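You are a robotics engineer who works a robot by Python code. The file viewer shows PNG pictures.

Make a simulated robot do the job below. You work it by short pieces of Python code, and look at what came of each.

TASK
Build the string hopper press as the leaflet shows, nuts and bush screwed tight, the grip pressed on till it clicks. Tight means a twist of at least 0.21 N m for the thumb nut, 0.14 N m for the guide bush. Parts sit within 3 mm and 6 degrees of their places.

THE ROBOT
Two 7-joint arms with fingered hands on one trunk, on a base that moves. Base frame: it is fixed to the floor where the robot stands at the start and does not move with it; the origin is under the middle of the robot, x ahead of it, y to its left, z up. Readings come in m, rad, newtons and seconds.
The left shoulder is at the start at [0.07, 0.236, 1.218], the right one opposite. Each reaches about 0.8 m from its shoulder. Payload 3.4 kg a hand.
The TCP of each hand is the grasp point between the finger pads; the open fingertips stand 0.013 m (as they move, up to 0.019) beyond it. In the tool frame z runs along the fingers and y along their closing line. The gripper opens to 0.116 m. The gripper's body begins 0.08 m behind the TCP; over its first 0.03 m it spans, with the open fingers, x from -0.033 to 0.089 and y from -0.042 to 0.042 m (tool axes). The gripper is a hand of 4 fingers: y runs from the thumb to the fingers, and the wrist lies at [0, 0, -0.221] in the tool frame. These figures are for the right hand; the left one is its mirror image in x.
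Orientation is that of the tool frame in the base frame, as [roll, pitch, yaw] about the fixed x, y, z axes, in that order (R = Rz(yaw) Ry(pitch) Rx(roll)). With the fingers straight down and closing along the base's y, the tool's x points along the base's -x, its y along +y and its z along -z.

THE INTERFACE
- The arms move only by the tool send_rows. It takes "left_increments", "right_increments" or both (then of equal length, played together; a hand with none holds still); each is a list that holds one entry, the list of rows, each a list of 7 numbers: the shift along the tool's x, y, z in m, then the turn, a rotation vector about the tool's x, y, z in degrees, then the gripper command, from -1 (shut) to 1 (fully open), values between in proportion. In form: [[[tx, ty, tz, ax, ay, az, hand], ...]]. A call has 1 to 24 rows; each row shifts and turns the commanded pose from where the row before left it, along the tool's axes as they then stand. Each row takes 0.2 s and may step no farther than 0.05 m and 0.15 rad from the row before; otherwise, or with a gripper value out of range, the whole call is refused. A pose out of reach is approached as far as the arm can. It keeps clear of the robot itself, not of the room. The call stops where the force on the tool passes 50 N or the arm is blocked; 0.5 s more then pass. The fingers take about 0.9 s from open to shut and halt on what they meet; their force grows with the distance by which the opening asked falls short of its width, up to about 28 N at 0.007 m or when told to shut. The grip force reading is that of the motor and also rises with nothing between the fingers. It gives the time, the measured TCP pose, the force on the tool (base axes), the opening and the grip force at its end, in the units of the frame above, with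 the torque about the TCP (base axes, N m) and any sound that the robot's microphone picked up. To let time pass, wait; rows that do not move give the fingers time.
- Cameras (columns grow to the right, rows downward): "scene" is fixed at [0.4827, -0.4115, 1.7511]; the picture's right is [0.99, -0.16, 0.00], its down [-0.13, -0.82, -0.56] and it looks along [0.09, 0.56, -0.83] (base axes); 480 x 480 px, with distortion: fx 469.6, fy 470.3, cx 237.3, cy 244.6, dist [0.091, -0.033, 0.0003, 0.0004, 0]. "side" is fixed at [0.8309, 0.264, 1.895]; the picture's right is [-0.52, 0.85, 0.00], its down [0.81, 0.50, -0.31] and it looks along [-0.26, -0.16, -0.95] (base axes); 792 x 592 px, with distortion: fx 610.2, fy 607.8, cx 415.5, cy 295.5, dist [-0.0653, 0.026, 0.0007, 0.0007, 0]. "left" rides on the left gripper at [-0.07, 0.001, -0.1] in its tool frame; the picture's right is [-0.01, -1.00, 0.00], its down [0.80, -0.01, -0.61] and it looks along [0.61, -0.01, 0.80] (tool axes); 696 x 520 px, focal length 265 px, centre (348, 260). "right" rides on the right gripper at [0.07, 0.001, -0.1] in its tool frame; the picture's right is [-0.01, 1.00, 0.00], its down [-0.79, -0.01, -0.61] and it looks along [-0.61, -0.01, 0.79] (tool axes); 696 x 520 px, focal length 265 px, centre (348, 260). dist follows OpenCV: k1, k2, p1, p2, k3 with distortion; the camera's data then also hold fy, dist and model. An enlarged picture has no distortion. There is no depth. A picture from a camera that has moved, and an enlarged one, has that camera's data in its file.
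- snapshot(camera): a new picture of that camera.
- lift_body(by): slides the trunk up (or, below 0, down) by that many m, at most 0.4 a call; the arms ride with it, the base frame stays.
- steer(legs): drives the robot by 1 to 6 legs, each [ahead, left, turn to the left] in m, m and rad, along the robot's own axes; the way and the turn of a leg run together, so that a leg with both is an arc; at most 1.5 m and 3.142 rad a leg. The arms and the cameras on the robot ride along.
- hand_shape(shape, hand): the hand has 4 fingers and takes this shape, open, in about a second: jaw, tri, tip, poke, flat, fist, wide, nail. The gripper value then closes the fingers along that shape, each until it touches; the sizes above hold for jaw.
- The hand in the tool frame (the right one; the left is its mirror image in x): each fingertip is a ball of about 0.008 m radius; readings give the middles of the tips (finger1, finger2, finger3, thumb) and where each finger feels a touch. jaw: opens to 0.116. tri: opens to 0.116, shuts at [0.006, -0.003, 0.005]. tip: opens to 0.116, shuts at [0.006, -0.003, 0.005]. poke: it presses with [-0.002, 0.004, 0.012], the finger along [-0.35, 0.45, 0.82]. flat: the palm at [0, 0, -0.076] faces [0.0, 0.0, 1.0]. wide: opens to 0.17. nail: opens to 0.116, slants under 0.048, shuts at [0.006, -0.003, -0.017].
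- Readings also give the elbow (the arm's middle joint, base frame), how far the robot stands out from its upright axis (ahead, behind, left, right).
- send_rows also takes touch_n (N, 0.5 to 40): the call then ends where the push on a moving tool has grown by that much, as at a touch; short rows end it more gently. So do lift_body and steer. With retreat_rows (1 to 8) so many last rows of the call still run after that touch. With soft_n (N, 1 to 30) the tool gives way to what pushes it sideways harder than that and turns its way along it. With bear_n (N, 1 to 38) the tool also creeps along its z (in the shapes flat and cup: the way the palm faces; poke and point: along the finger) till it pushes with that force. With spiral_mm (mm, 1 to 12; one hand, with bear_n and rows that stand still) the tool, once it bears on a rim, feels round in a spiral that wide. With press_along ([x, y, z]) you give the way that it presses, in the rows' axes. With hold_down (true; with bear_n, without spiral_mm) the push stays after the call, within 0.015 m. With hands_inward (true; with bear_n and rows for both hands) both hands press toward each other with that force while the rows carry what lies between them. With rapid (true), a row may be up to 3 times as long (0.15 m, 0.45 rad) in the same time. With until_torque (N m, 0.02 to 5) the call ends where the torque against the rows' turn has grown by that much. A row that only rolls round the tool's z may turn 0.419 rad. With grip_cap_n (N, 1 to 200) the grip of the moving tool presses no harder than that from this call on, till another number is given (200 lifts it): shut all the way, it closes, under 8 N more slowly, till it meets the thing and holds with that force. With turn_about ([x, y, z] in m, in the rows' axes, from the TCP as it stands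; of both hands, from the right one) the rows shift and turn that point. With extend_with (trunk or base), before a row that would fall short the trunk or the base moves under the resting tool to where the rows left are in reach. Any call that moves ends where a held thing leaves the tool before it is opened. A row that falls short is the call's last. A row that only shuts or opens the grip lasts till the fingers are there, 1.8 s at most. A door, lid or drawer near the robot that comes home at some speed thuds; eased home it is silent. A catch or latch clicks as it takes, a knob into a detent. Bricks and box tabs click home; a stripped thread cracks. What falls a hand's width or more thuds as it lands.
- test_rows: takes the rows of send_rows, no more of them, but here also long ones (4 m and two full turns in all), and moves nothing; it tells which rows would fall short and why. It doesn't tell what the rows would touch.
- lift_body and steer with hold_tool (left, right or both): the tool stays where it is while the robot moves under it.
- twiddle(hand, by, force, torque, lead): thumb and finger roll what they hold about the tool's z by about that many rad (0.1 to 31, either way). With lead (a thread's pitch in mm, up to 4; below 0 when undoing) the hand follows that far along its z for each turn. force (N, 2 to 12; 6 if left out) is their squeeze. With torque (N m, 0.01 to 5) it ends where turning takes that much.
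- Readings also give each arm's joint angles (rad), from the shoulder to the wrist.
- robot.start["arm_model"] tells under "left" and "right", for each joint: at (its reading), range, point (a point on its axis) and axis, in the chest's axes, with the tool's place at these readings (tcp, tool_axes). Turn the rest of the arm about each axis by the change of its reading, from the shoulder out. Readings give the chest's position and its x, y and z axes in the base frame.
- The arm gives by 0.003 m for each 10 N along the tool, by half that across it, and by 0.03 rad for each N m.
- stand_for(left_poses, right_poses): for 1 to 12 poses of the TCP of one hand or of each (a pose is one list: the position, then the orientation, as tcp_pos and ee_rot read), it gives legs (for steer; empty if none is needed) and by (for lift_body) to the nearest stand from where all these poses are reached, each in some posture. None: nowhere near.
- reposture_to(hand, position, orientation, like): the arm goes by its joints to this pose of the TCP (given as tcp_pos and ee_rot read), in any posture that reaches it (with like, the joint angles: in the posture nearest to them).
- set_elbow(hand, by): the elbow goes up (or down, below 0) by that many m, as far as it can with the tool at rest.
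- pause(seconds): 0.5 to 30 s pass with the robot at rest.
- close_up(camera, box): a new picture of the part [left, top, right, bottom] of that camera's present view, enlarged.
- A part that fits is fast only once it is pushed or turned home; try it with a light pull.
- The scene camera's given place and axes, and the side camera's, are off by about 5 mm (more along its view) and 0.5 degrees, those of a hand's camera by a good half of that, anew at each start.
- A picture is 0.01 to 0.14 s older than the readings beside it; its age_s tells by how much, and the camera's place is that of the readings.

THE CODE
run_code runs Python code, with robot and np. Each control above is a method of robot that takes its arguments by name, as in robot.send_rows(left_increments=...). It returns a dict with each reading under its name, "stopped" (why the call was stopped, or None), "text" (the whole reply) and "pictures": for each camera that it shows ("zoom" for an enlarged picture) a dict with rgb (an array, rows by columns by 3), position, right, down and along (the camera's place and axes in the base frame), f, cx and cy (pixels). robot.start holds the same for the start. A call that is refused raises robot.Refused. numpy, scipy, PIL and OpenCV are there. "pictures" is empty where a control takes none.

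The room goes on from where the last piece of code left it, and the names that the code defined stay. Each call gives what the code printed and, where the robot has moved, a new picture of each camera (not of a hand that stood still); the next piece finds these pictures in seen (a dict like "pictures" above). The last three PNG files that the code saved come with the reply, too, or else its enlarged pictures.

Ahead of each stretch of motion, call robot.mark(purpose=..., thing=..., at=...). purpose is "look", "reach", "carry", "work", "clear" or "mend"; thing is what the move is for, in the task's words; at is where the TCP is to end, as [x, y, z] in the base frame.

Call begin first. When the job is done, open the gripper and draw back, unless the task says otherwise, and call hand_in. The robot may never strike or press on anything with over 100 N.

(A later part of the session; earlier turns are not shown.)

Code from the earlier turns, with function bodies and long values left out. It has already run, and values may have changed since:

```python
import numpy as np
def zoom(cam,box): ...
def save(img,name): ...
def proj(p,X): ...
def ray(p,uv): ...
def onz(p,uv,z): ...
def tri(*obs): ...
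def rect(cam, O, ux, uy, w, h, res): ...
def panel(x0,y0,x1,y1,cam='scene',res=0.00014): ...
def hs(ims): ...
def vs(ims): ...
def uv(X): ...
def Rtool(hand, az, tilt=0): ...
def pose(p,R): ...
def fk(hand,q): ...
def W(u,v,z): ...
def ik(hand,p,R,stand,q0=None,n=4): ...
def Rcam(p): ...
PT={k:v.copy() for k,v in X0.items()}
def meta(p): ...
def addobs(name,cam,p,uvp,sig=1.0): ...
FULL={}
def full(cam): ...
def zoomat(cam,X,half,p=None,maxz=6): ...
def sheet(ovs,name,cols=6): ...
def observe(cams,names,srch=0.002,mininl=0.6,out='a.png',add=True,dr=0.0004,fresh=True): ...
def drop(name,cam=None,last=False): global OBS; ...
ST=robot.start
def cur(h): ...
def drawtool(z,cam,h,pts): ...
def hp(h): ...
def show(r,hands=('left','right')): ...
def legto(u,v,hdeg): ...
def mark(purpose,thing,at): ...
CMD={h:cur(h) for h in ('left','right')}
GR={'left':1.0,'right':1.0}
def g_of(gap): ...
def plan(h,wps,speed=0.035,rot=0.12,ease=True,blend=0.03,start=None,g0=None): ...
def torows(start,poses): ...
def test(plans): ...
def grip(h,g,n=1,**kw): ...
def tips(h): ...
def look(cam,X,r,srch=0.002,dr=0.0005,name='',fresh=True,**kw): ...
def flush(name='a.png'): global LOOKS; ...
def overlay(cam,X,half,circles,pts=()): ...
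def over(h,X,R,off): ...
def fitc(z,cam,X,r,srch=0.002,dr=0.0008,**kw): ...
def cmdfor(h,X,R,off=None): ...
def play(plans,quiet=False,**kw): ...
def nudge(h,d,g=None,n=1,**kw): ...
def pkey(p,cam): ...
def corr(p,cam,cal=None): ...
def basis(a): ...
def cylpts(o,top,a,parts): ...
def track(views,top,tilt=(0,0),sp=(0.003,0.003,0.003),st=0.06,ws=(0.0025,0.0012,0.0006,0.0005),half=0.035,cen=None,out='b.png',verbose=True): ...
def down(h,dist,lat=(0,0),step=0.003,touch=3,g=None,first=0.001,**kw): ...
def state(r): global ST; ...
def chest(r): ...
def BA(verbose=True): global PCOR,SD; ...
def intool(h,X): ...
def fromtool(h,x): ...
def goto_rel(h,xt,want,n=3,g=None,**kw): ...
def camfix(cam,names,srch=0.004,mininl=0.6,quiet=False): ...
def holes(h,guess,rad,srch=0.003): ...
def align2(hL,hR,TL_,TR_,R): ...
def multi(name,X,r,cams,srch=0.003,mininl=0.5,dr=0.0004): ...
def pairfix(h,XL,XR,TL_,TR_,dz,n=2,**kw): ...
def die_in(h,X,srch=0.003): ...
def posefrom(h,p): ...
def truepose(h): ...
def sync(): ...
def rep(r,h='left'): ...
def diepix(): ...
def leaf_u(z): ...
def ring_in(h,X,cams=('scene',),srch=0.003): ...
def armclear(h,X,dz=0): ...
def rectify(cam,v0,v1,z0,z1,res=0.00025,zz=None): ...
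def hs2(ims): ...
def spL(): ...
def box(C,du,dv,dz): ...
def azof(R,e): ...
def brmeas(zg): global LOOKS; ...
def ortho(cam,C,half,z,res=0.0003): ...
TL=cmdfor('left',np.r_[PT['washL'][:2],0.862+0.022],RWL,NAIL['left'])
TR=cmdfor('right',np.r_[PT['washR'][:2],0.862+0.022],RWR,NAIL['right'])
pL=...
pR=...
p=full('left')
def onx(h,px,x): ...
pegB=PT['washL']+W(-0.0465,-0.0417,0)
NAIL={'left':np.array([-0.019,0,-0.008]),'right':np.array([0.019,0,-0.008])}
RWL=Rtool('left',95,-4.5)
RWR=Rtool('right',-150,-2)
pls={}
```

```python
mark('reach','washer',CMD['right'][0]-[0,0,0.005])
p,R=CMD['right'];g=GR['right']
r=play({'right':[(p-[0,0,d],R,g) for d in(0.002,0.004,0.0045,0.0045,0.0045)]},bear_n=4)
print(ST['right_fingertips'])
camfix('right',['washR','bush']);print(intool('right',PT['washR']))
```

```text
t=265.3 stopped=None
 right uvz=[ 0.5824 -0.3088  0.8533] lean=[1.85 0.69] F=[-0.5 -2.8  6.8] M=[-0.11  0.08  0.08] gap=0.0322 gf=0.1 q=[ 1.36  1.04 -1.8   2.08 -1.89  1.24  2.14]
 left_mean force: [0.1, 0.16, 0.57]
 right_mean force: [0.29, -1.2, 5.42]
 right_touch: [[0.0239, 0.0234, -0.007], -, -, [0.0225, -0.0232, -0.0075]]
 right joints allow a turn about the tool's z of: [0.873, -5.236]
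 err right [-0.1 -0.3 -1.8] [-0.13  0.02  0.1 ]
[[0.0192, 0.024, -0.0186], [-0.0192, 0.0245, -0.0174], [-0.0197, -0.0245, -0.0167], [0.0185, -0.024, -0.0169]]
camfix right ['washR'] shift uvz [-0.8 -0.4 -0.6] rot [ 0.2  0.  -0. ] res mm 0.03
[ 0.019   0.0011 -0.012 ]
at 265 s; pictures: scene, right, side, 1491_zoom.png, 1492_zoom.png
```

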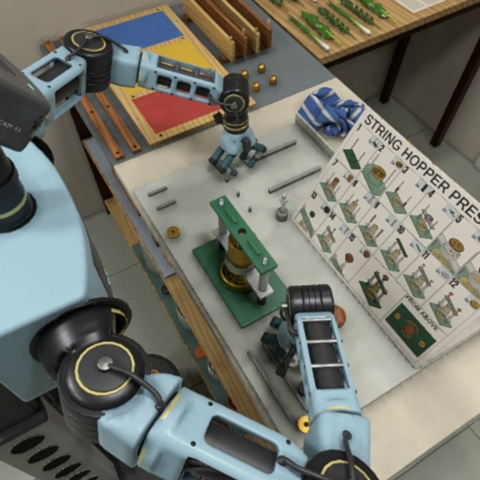

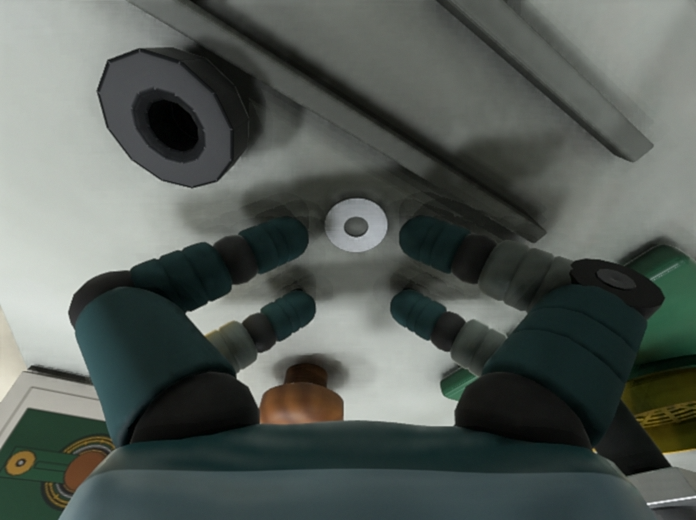

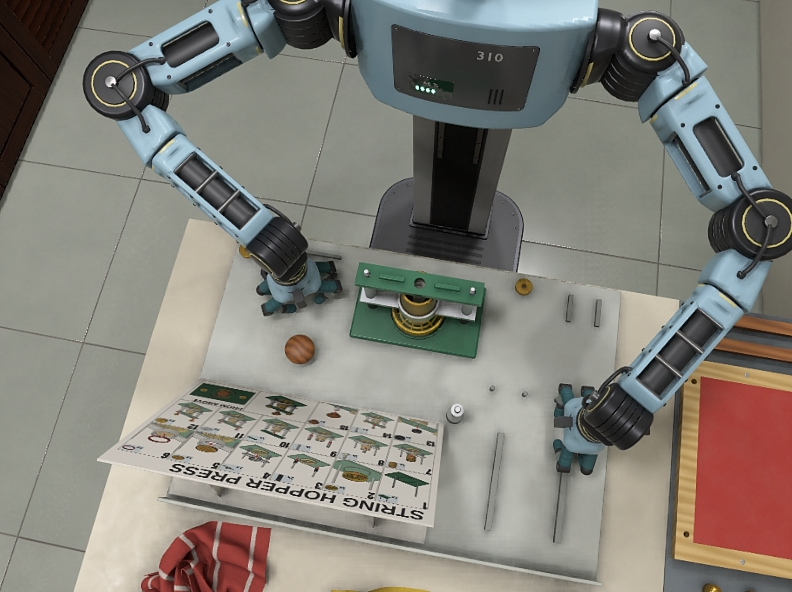

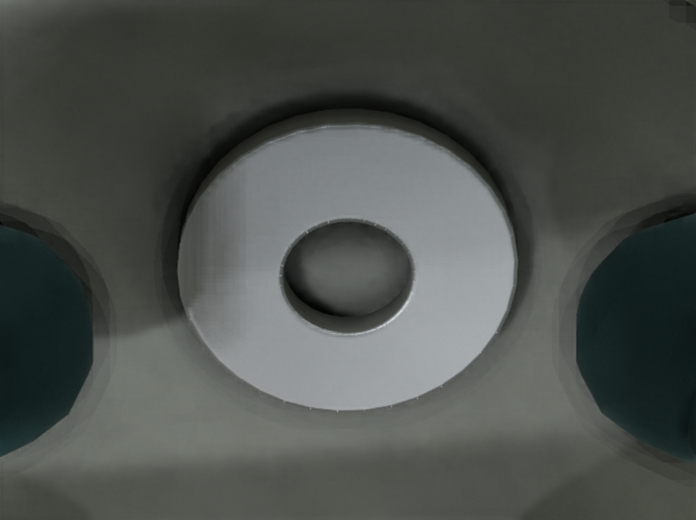

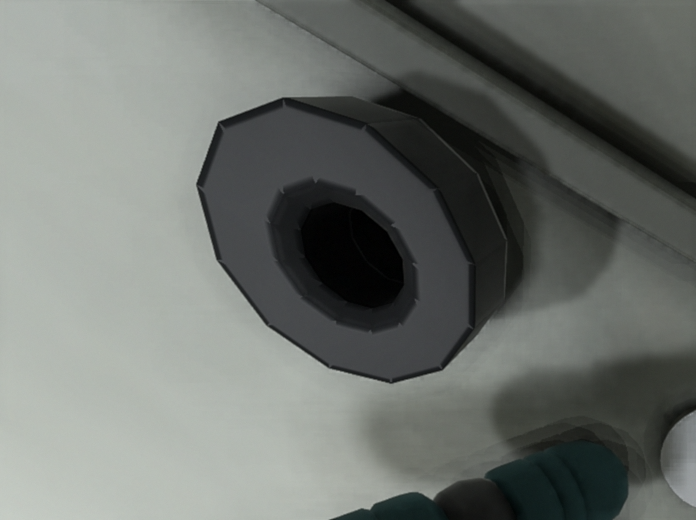

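```python
r=grip('right',-1,n=1,bear_n=4,grip_cap_n=7)
print(ST['right_fingertips'])
camfix('right',['bush']);
save(hs([overlay('right',PT['washR'],0.03,[(PT['washR'],0.012)]),overlay('scene',PT['washR'],0.04,[(PT['washR'],0.012)])]),'b.png')
```

```text
t=266.1 stopped=None
 right uvz=[ 0.5827 -0.3085  0.8546] lean=[1.72 0.81] F=[ 0.5 -1.3  3.2] M=[-0.03  0.03 -0.01] gap=0.0151 gf=0.0 q=[ 1.36  1.04 -1.8   2.08 -1.89  1.24  2.14]
 right_touch: [[0.023, 0.0136, -0.0088], -, -, [0.0235, -0.0123, -0.009]]
 right joints allow a turn about the tool's z of: [0.873, -5.236]
 err right [-1.3 -0.3  1.2] [ 0.17 -0.1  -0.16]
[[0.0183, 0.0167, -0.0186], [-0.0193, 0.0148, -0.0171], [-0.0193, -0.0154, -0.0176], [0.0197, -0.0151, -0.0182]]
camfix: nothing
at 266 s; pictures: scene, right, side, b.png
```

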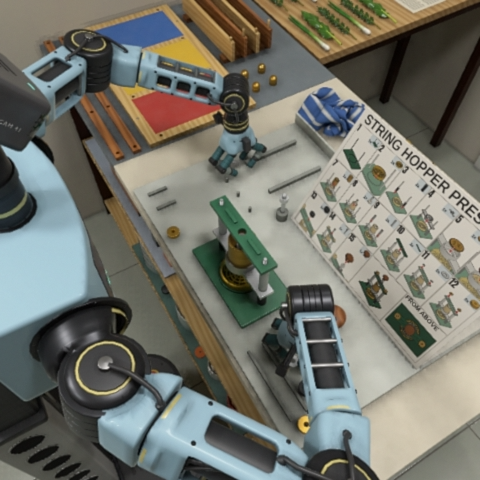

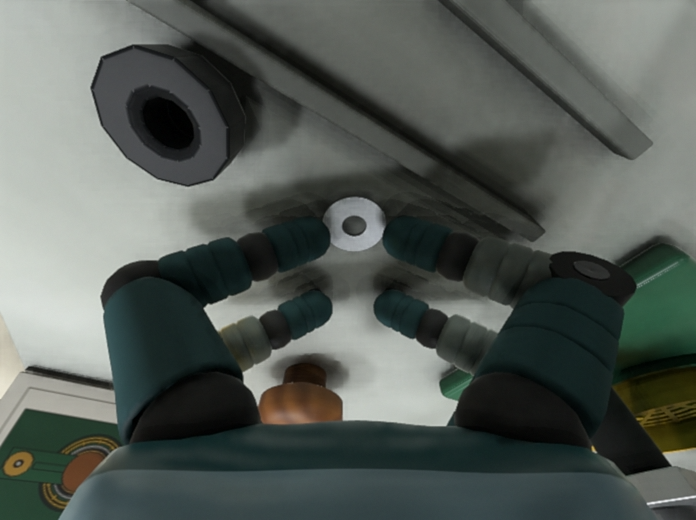

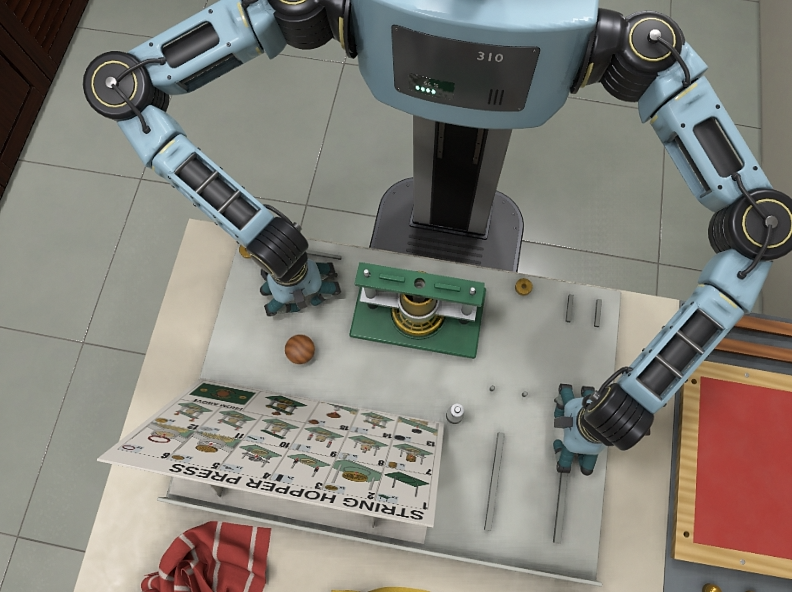

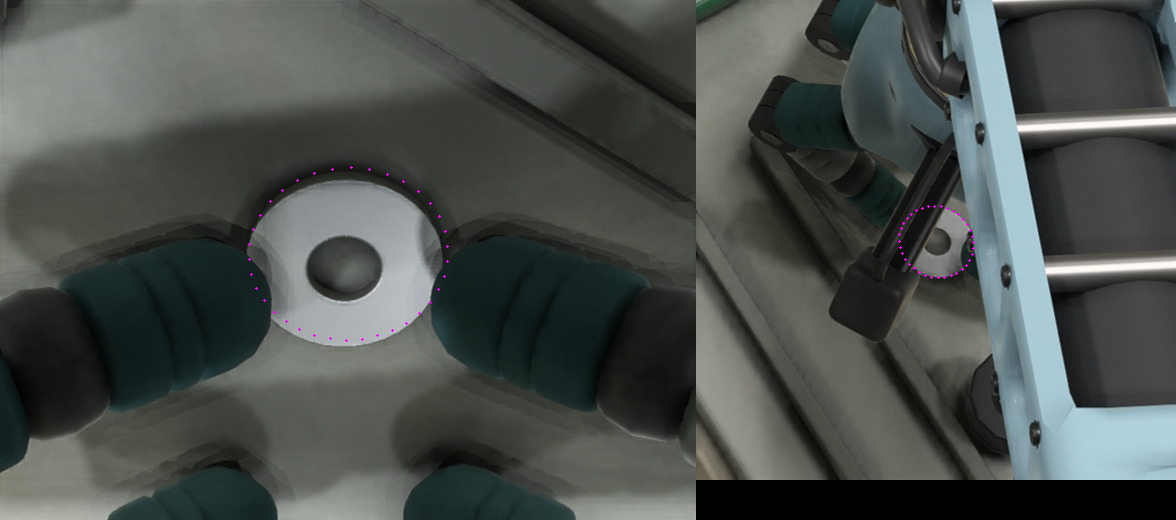

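```python
print(r['text'][:200], r['text'][-400:])
r=grip('right',-1,n=4,bear_n=4,grip_cap_n=8)
print(ST['right_fingertips'])
save(hs([overlay('right',PT['washR'],0.03,[(PT['washR'],0.012)]),overlay('scene',PT['washR'],0.04,[(PT['washR'],0.012)])]),'b.png')
```

```text
time: 266.1
left_tcp_pos: [0.6192, 0.4288, 0.8578]
left_ee_rot: [-3.137, -0.079, -1.114]
left_force: [-0.4, -0.8, 0.2]
left_moment: [0.02, 0.01, 0.0]
left_finger_gap: 0.0326
left_grasp_force: 0.1
left .799, 2.075, -1.894, 1.243, 2.138]
right_elbow: [0.5843, -0.3633, 1.1771]
right joints allow a turn about the tool's z of: [0.873, -5.236]
trunk travel left (down, up): [-0.723, 0.217]
robot x, y, heading: [0.2092, -0.0182, 0.363]
stands out: [0.617, 0.263, 0.482, 0.526]
chest position: [0.2135, -0.0145, 1.2141]
chest axes: [[0.9354, 0.3536, -0.0026], [-0.3536, 0.9354, 0.0], [0.0025, 0.0009, 1.0]]
t=267.0 stopped=None
 right uvz=[ 0.5824 -0.3085  0.8548] lean=[1.89 0.84] F=[ 1.2 -0.   2.9] M=[-0.06  0.08  0.04] gap=0.0082 gf=8.3 q=[ 1.36  1.04 -1.8   2.08 -1.9   1.24  2.14]
 left_mean force: [-0.18, -0.14, 0.2]
 right_mean force: [0.57, -0.07, 3.71]
 right_touch: [[0.0183, 0.0126, -0.0102], -, -, [0.02, -0.0113, -0.0089]]
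 right joints allow a turn about the tool's z of: [0.873, -5.236]
 err right [-2.  -0.8  1.7] [ 0.08 -0.29 -0.11]
[[0.0202, 0.0153, -0.0179], [-0.0194, 0.0053, -0.0183], [-0.0191, -0.0073, -0.0182], [0.0193, -0.0145, -0.018]]
at 267 s; pictures: scene, right, side, b.png
```

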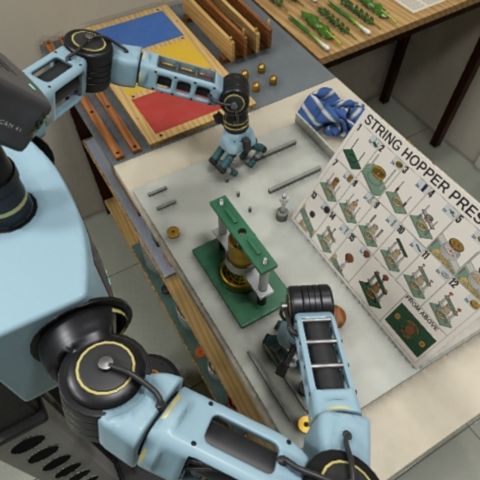

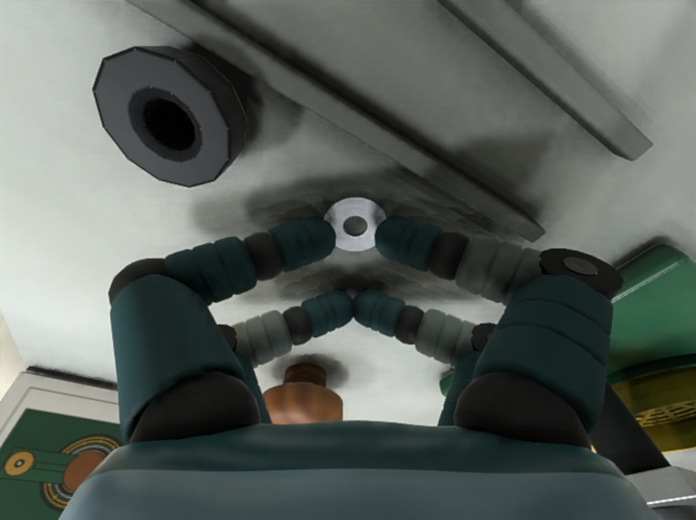

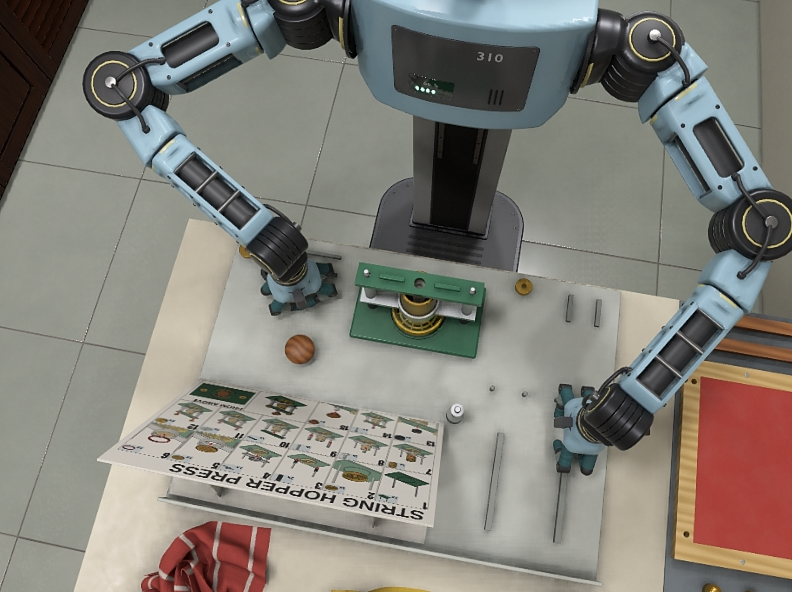

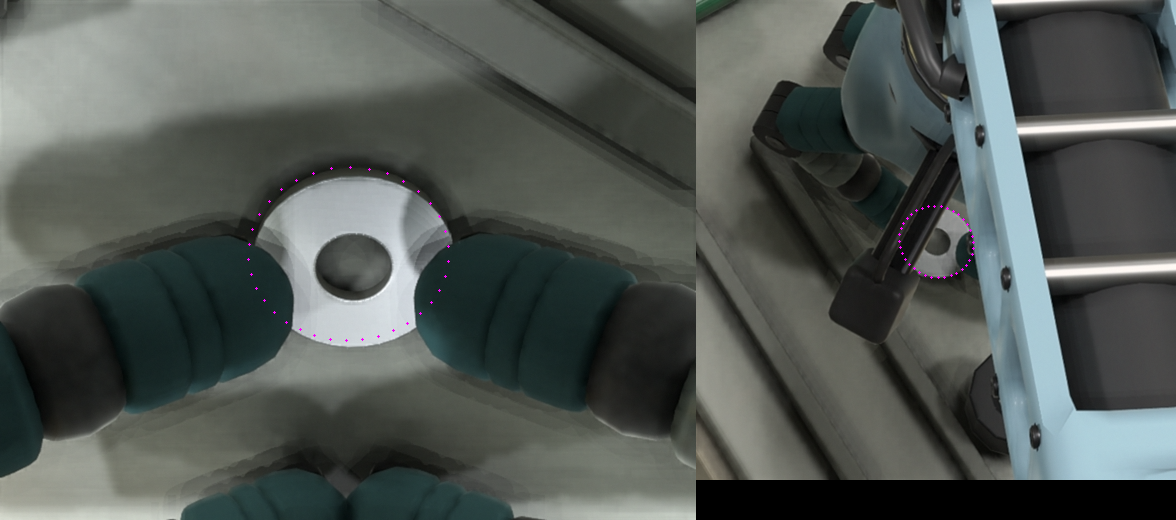

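```python
mark('reach','washer',CMD['left'][0]-[0,0,0.004])
p,R=CMD['left'];g=GR['left']
p=p+W(-0.0003,0.0005,0)
r=play({'left':[(p-[0,0,d],R,g) for d in(0.002,0.0035,0.004,0.004,0.004)]},bear_n=4)
tch=ST.get('left_touch');print(tch)
ok=tch is not None and tch[0] is not None and tch[3] is not None and tch[1] is None and tch[2] is None
if ok:
    r=grip('left',-1,n=5,bear_n=4,grip_cap_n=8)
    print(ST['left_fingertips'])
full('left')
save(hs([overlay('left',PT['washL'],0.03,[(PT['washL'],0.012)]),overlay('scene',PT['washL'],0.04,[(PT['washL'],0.012)])]),'b.png')
```

```text
t=268.4 stopped=None
 left uvz=[0.7337 0.1748 0.8555] lean=[ 0.64 -4.37] F=[1.  1.3 5.9] M=[ 0.13 -0.01  0.01] gap=0.0319 gf=0.0 q=[ 1.36  0.82 -1.68  1.34 -1.59  1.23  0.62]
 left_mean force: [0.01, 0.11, 5.86]
 left_touch: [[-0.0224, 0.0227, -0.0084], -, -, [-0.0231, -0.0235, -0.0086]]
 right_mean force: [0.6, 0.36, 3.88]
 right_touch: [[0.0183, 0.0129, -0.0101], -, -, [0.0203, -0.0118, -0.0085]]
 left joints allow a turn about the tool's z of: [3.491, -2.269]
 err left [ 1.2 -0.1  0.2] [ 0.15  0.05 -0.08]
[[-0.0224, 0.0227, -0.0084], None, None, [-0.0231, -0.0235, -0.0086]]
t=270.0 stopped=None
 left uvz=[0.7332 0.1741 0.8552] lean=[ 0.53 -4.49] F=[0.5 1.2 4.5] M=[ 0.06 -0.01  0.  ] gap=0.0076 gf=7.0 q=[ 1.36  0.81 -1.68  1.34 -1.59  1.23  0.62]
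 left_mean force: [0.88, 0.64, 4.25]
 left_touch: [[-0.0209, 0.0134, -0.0101], -, -, [-0.0196, -0.0114, -0.0106]]
 right_mean force: [0.36, 0.2, 3.4]
 right_touch: [[0.0174, 0.0134, -0.0101], -, -, [0.021, -0.0108, -0.0087]]
 left joints allow a turn about the tool's z of: [3.491, -2.269]
 err left [-0.4 -0.3 -1.7] [-0.08  0.22 -0.02]
[[-0.0187, 0.0147, -0.0176], [0.0195, 0.0066, -0.017], [0.0189, -0.0071, -0.0174], [-0.0191, -0.0135, -0.0183]]
at 270 s; pictures: scene, left, side, b.png
```

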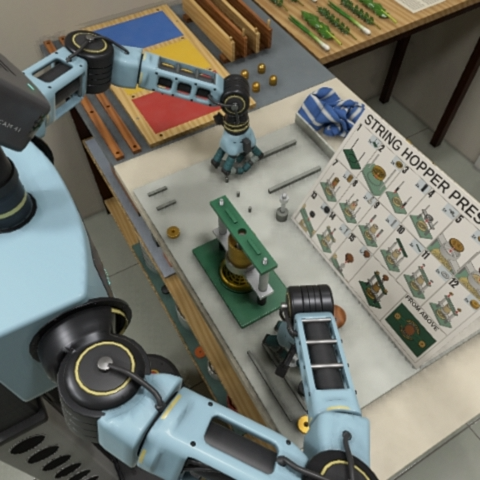

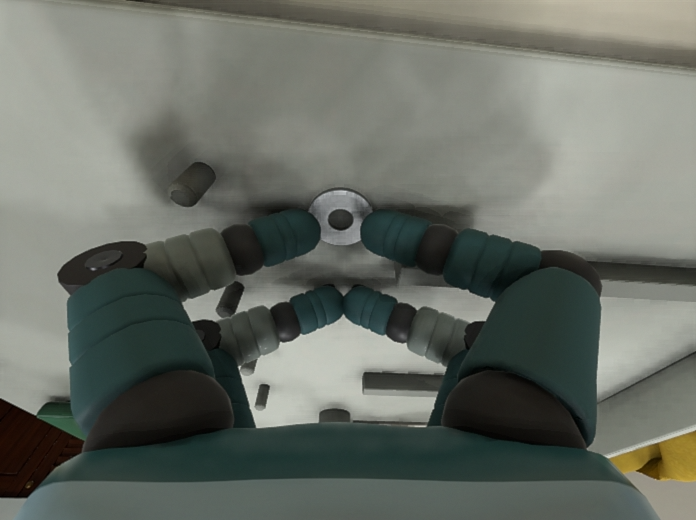

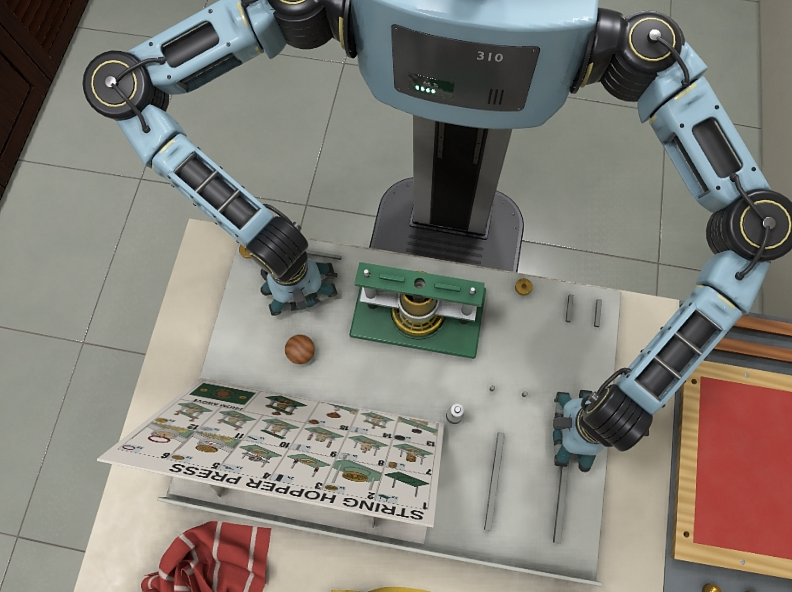

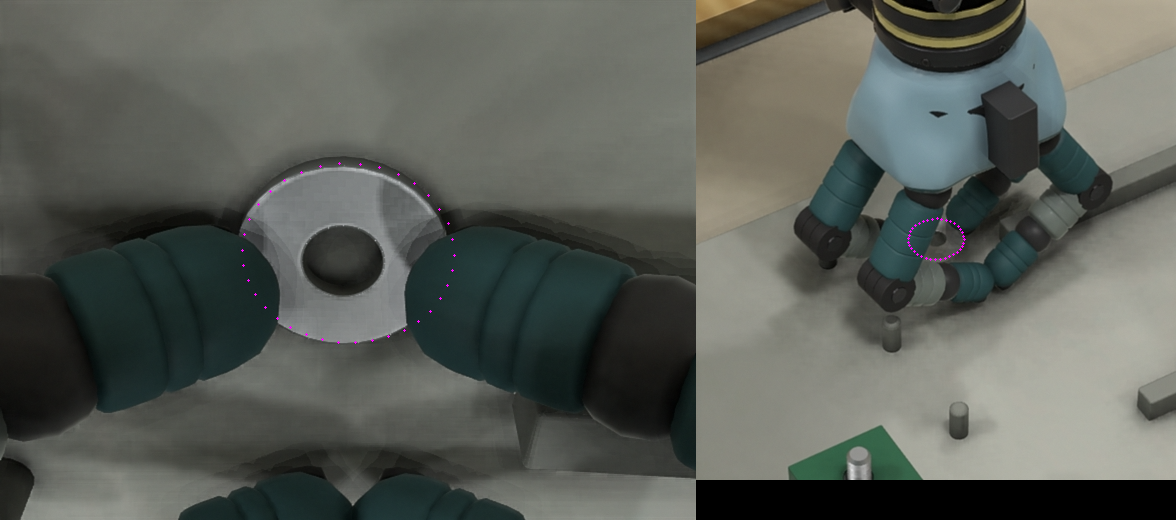

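```python
mark('carry','washers',PT['rodR'])
pls={h:[(CMD[h][0]+[0,0,z],CMD[h][1],-1) for z in(0.003,0.008,0.015,0.023,0.031)] for h in('left','right')}
r=play(pls)
def washin(h,guess):
    full(h);X=fromtool(h,guess)
    top,ax=track({h:[('c',0.0047,0,'all'),('c',0.0119,0,(-50,50)),('c',0.0119,0,(135,225))]},X,sp=(0.002,0.002,0.002),st=0.1,half=0.02,out='w%s.png'%h,ws=(0.0015,0.001,0.0006,0.0005))
    xt=intool(h,top);print(h,'in tool',xt);return xt,ax
WT={};WA={}
WT['left'],WA['left']=washin('left',[-0.0198,0.001,-0.0115]);WT['right'],WA['right']=washin('right',[0.019,0.001,-0.011])
```

```text
t=271.8 stopped=None
 left uvz=[0.7314 0.1747 0.8841] lean=[ 0.44 -4.73] F=[ 0.6  0.3 -0.2] M=[ 0.01  0.03 -0.02] gap=0.0079 gf=8.8 q=[ 1.4   0.85 -1.66  1.4  -1.58  1.29  0.64]
 right uvz=[ 0.5804 -0.3085  0.8832] lean=[1.81 0.87] F=[ 0.3  0.2 -0.3] M=[-0.02 -0.    0.02] gap=0.0081 gf=7.8 q=[ 1.41  1.08 -1.75  2.13 -1.84  1.31  2.13]
 left_touch: [[-0.0212, 0.0127, -0.0097], -, -, [-0.0179, -0.0102, -0.0086]]
 right_touch: [[0.0179, 0.013, -0.0093], -, -, [0.0199, -0.0115, -0.009]]
 left joints allow a turn about the tool's z of: [3.491, -2.269]
 right joints allow a turn about the tool's z of: [0.873, -5.061]
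 err left [-1.6  0.9 -3.2] [-0.17  0.02 -0.02]
 err right [-2.2 -0.8 -2.4] [ 0.13 -0.04 -0.02]
track top [0.7297 0.1954 0.8921] tilt deg [-2.49  0.13] inl 0.94
left in tool [-0.0201  0.0008 -0.0093]
track top [ 0.5638 -0.3157  0.8961] tilt deg [0.33 2.49] inl 0.97
right in tool [ 0.0195  0.0012 -0.0123]
at 272 s; pictures: scene, right, left, side, wleft.png, wright.png
```

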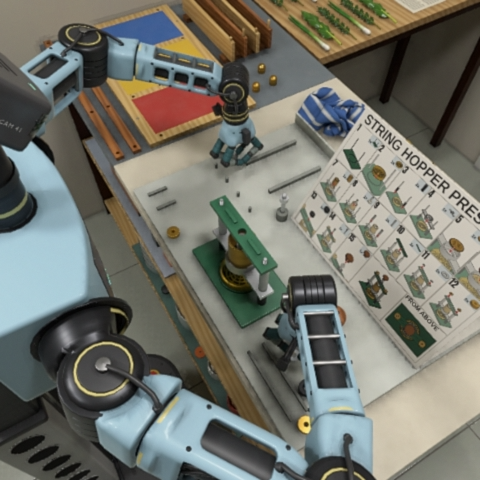

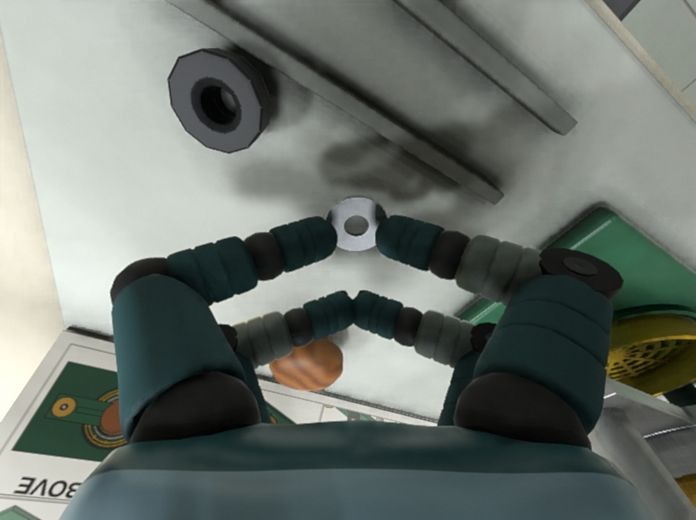

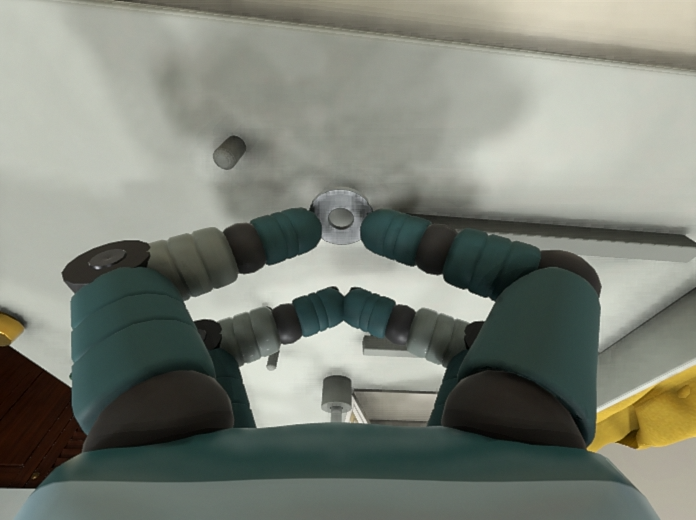

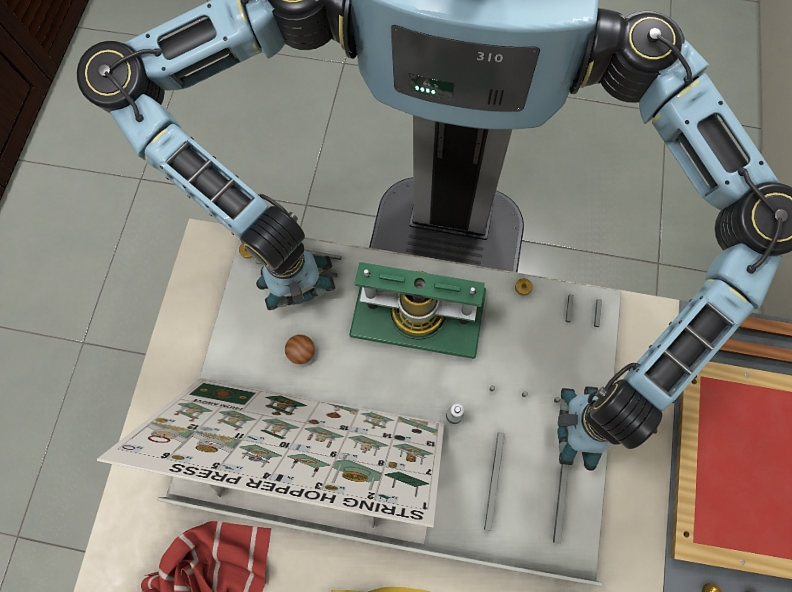

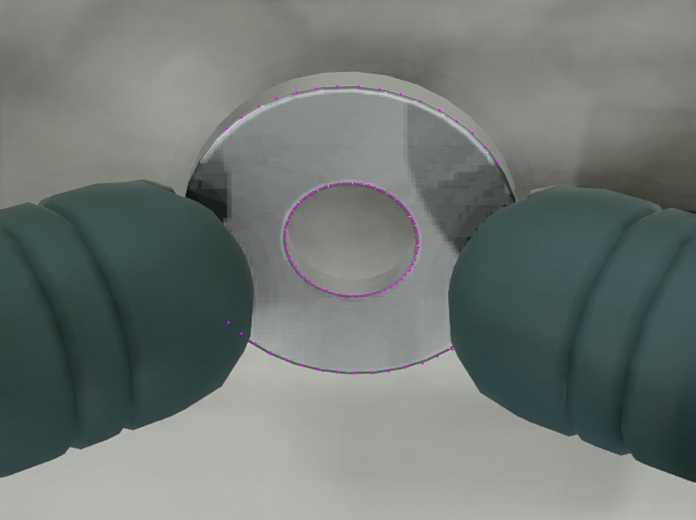

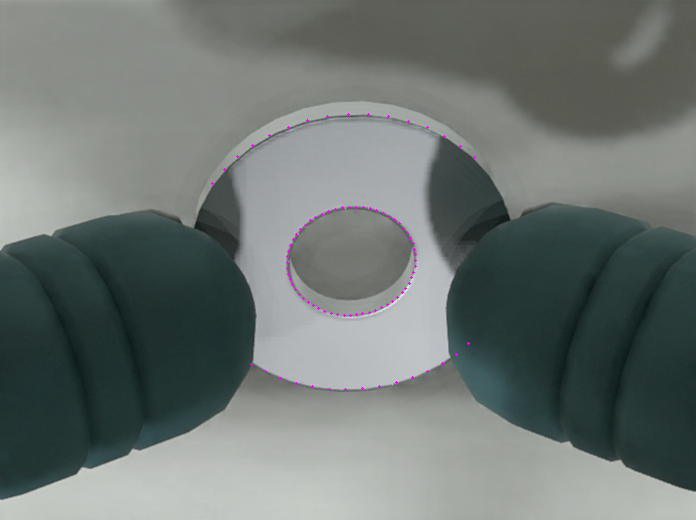

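```python
def onray(h,xt,z):
    o=intool(h,corr(FULL[h],h)['position']);return o+(xt-o)*(z-o[2])/(xt[2]-o[2])
WT['left']=onray('left',WT['left'],-0.0108);WT['right']=onray('right',WT['right'],-0.0113);print(WT)
TR=cmdfor('right',PT['rodR']+[0,0,0.002+0.008],RWR,WT['right'])
pR=plan('right',[(W(0.583,-0.30,1.0),RWR,-1),(W(0.589,-0.245,1.062),RWR,-1),(TR+[0,0,0.014],RWR,-1),(TR,RWR,-1)],speed=0.018,blend=0.035)
pL=plan('left',[(W(0.70,0.155,0.96),RWL,-1),(W(0.61,0.06,1.06),RWL,-1)],speed=0.016,blend=0.04)
for q in pR: print(uv(q[0]),end=' ')
print(len(pR),len(pL))
r=play({'left':pL,'right':pR})
```

```text
{'left': array([-0.0209,  0.0008, -0.0108]), 'right': array([ 0.019 ,  0.0012, -0.0113])}
[ 0.5818 -0.3063  0.8932] [ 0.582  -0.3053  0.9105] [ 0.5822 -0.3042  0.9278] [ 0.5824 -0.3032  0.9451] [ 0.5826 -0.3022  0.9623] [ 0.5829 -0.3003  0.9793] [ 0.5834 -0.2958  0.9951] [ 0.5842 -0.2887  1.0099] [ 0.5853 -0.279   1.0235] [ 0.5865 -0.2676  1.0365] [ 0.5878 -0.2554  1.0473] [ 0.589  -0.2418  1.0544] [ 0.5902 -0.2267  1.0577] [ 0.5915 -0.2103  1.0573] [ 0.5927 -0.1932  1.0549] [ 0.5938 -0.1771  1.0517] [ 0.594  -0.1745  1.0427] [ 0.594  -0.1745  1.0384] 18 18
t=276.6 stopped=None
 left uvz=[0.6106 0.0588 1.0596] lean=[ 0.23 -4.35] F=[0.4 0.4 0.1] M=[ 0.02 -0.01  0.02] gap=0.0079 gf=8.2 q=[ 1.7   0.9  -1.5   2.02 -1.4   1.61  1.24]
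 right uvz=[ 0.5954 -0.1768  1.0393] lean=[1.49 1.09] F=[0.3 0.7 0.6] M=[-0.   -0.01  0.03] gap=0.0078 gf=7.6 q=[ 1.69  0.64 -1.55  2.   -1.47  1.59  2.4 ]
 left_touch: [[-0.0199, 0.0117, -0.0093], -, -, [-0.0192, -0.0112, -0.0086]]
 right_touch: [[0.0184, 0.0131, -0.0087], -, -, [0.0195, -0.0112, -0.0084]]
 left joints allow a turn about the tool's z of: [4.189, -1.745]
 right joints allow a turn about the tool's z of: [0.524, -5.411]
 err left [ 0.6 -1.2 -0.4] [0.13 0.16 0.01]
 err right [ 1.4 -2.3  0.9] [ 0.1   0.25 -0.29]
at 277 s; pictures: scene, right, left, side
```

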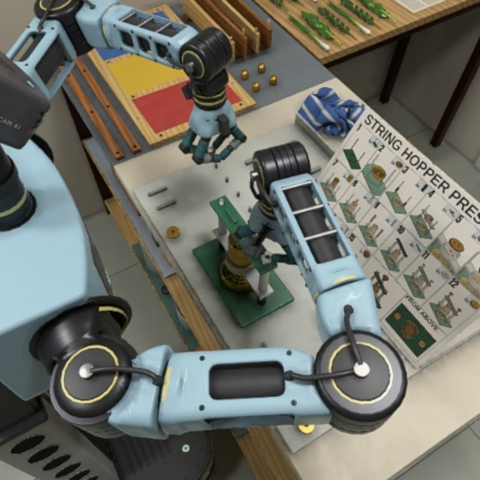

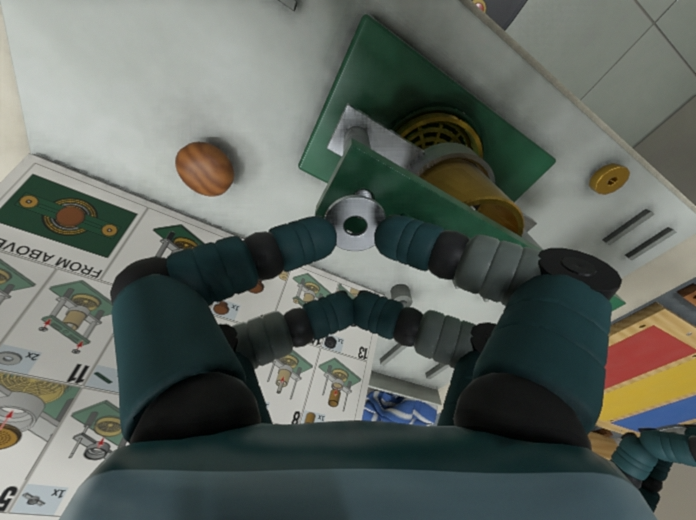

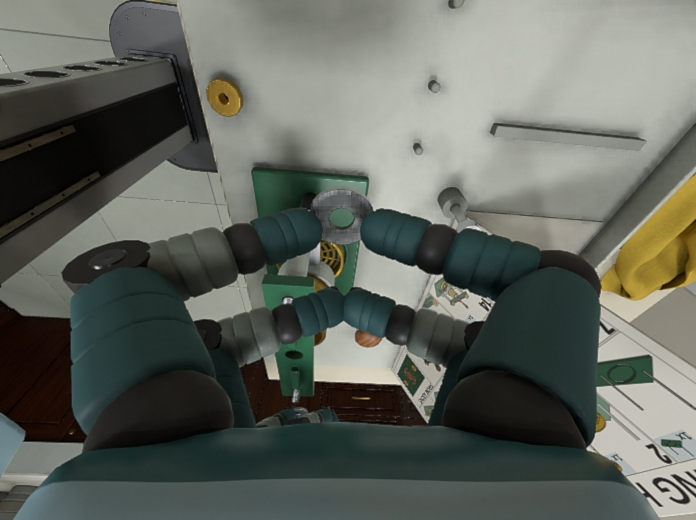

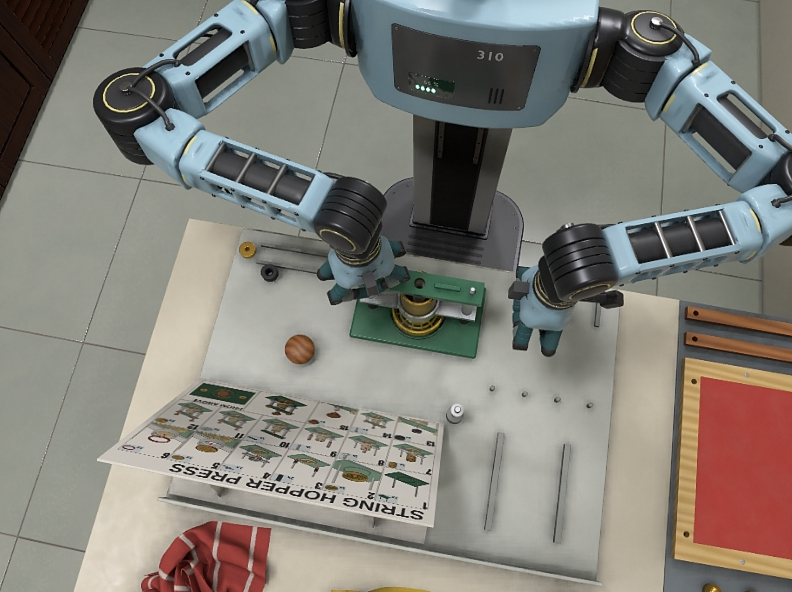

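```python
LOOKS=[]
def wmeas(h,rod,fix):
    camfix(h,fix)
    X=fromtool(h,WT[h])
    top,ax=track({h:[('c',0.0047,0,'all'),('c',0.0119,0,(-50,50)),('c',0.0119,0,(135,225))]},X,sp=(0.002,0.002,0.002),st=0.1,half=0.02,out=None,ws=(0.0015,0.001,0.0006,0.0005))
    xt=onray(h,intool(h,top),WT[h][2]);top=fromtool(h,xt)
    print('washer',xt,'d',uv(top-PT[rod])*1000)
    circ=[(top,0.0047),(top,0.0119),(PT[rod],0.003),(PT[rod]-[0,0,0.0125],0.005)]
    save(hs2([overlay(c,PT[rod],0.025,circ) for c in(h,'scene','side')]),'b.png')
    return top
top=wmeas('right','rodR',['nutL'])
```

```text
camfix: nothing
track top [ 0.579  -0.185   1.0478] tilt deg [0.02 0.24] inl 0.96
washer [ 0.019   0.0009 -0.0113] d [ 2.1981 -1.9463  9.0752]
at 277 s; pictures: b.png
```

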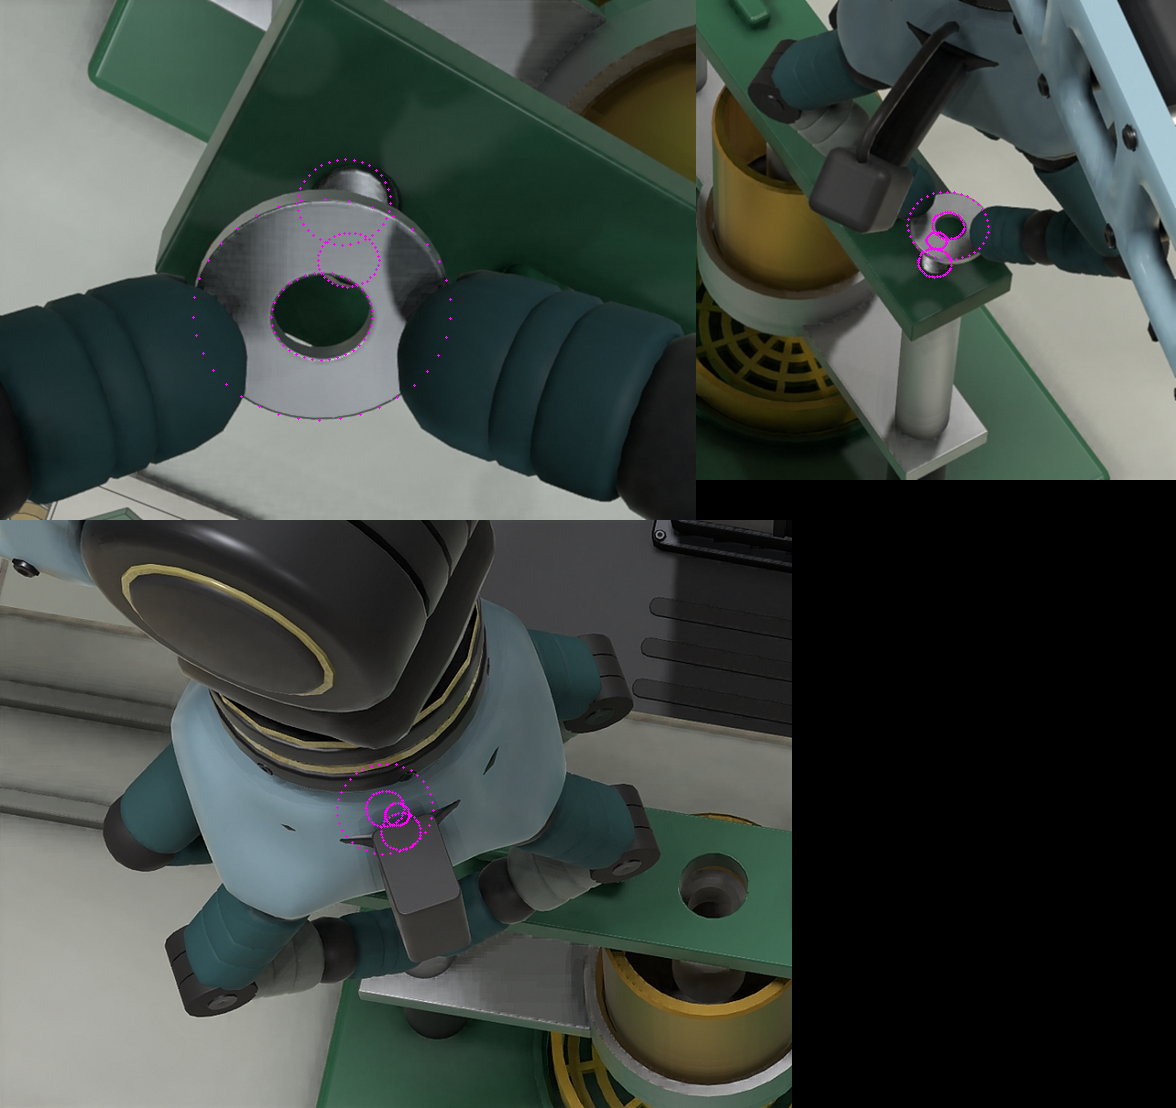

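```python
r=nudge('right',W(-0.002,0.002,-0.005),n=2,quiet=True)
top=wmeas('right','rodR',['nutL'])
```

```text
camfix: nothing
track top [ 0.5755 -0.1842  1.0425] tilt deg [-0.64 -0.34] inl 0.97
washer [ 0.019   0.0008 -0.0113] d [-1.6639 -1.4055  4.4208]
at 277 s; pictures: scene, right, side, b.png
```

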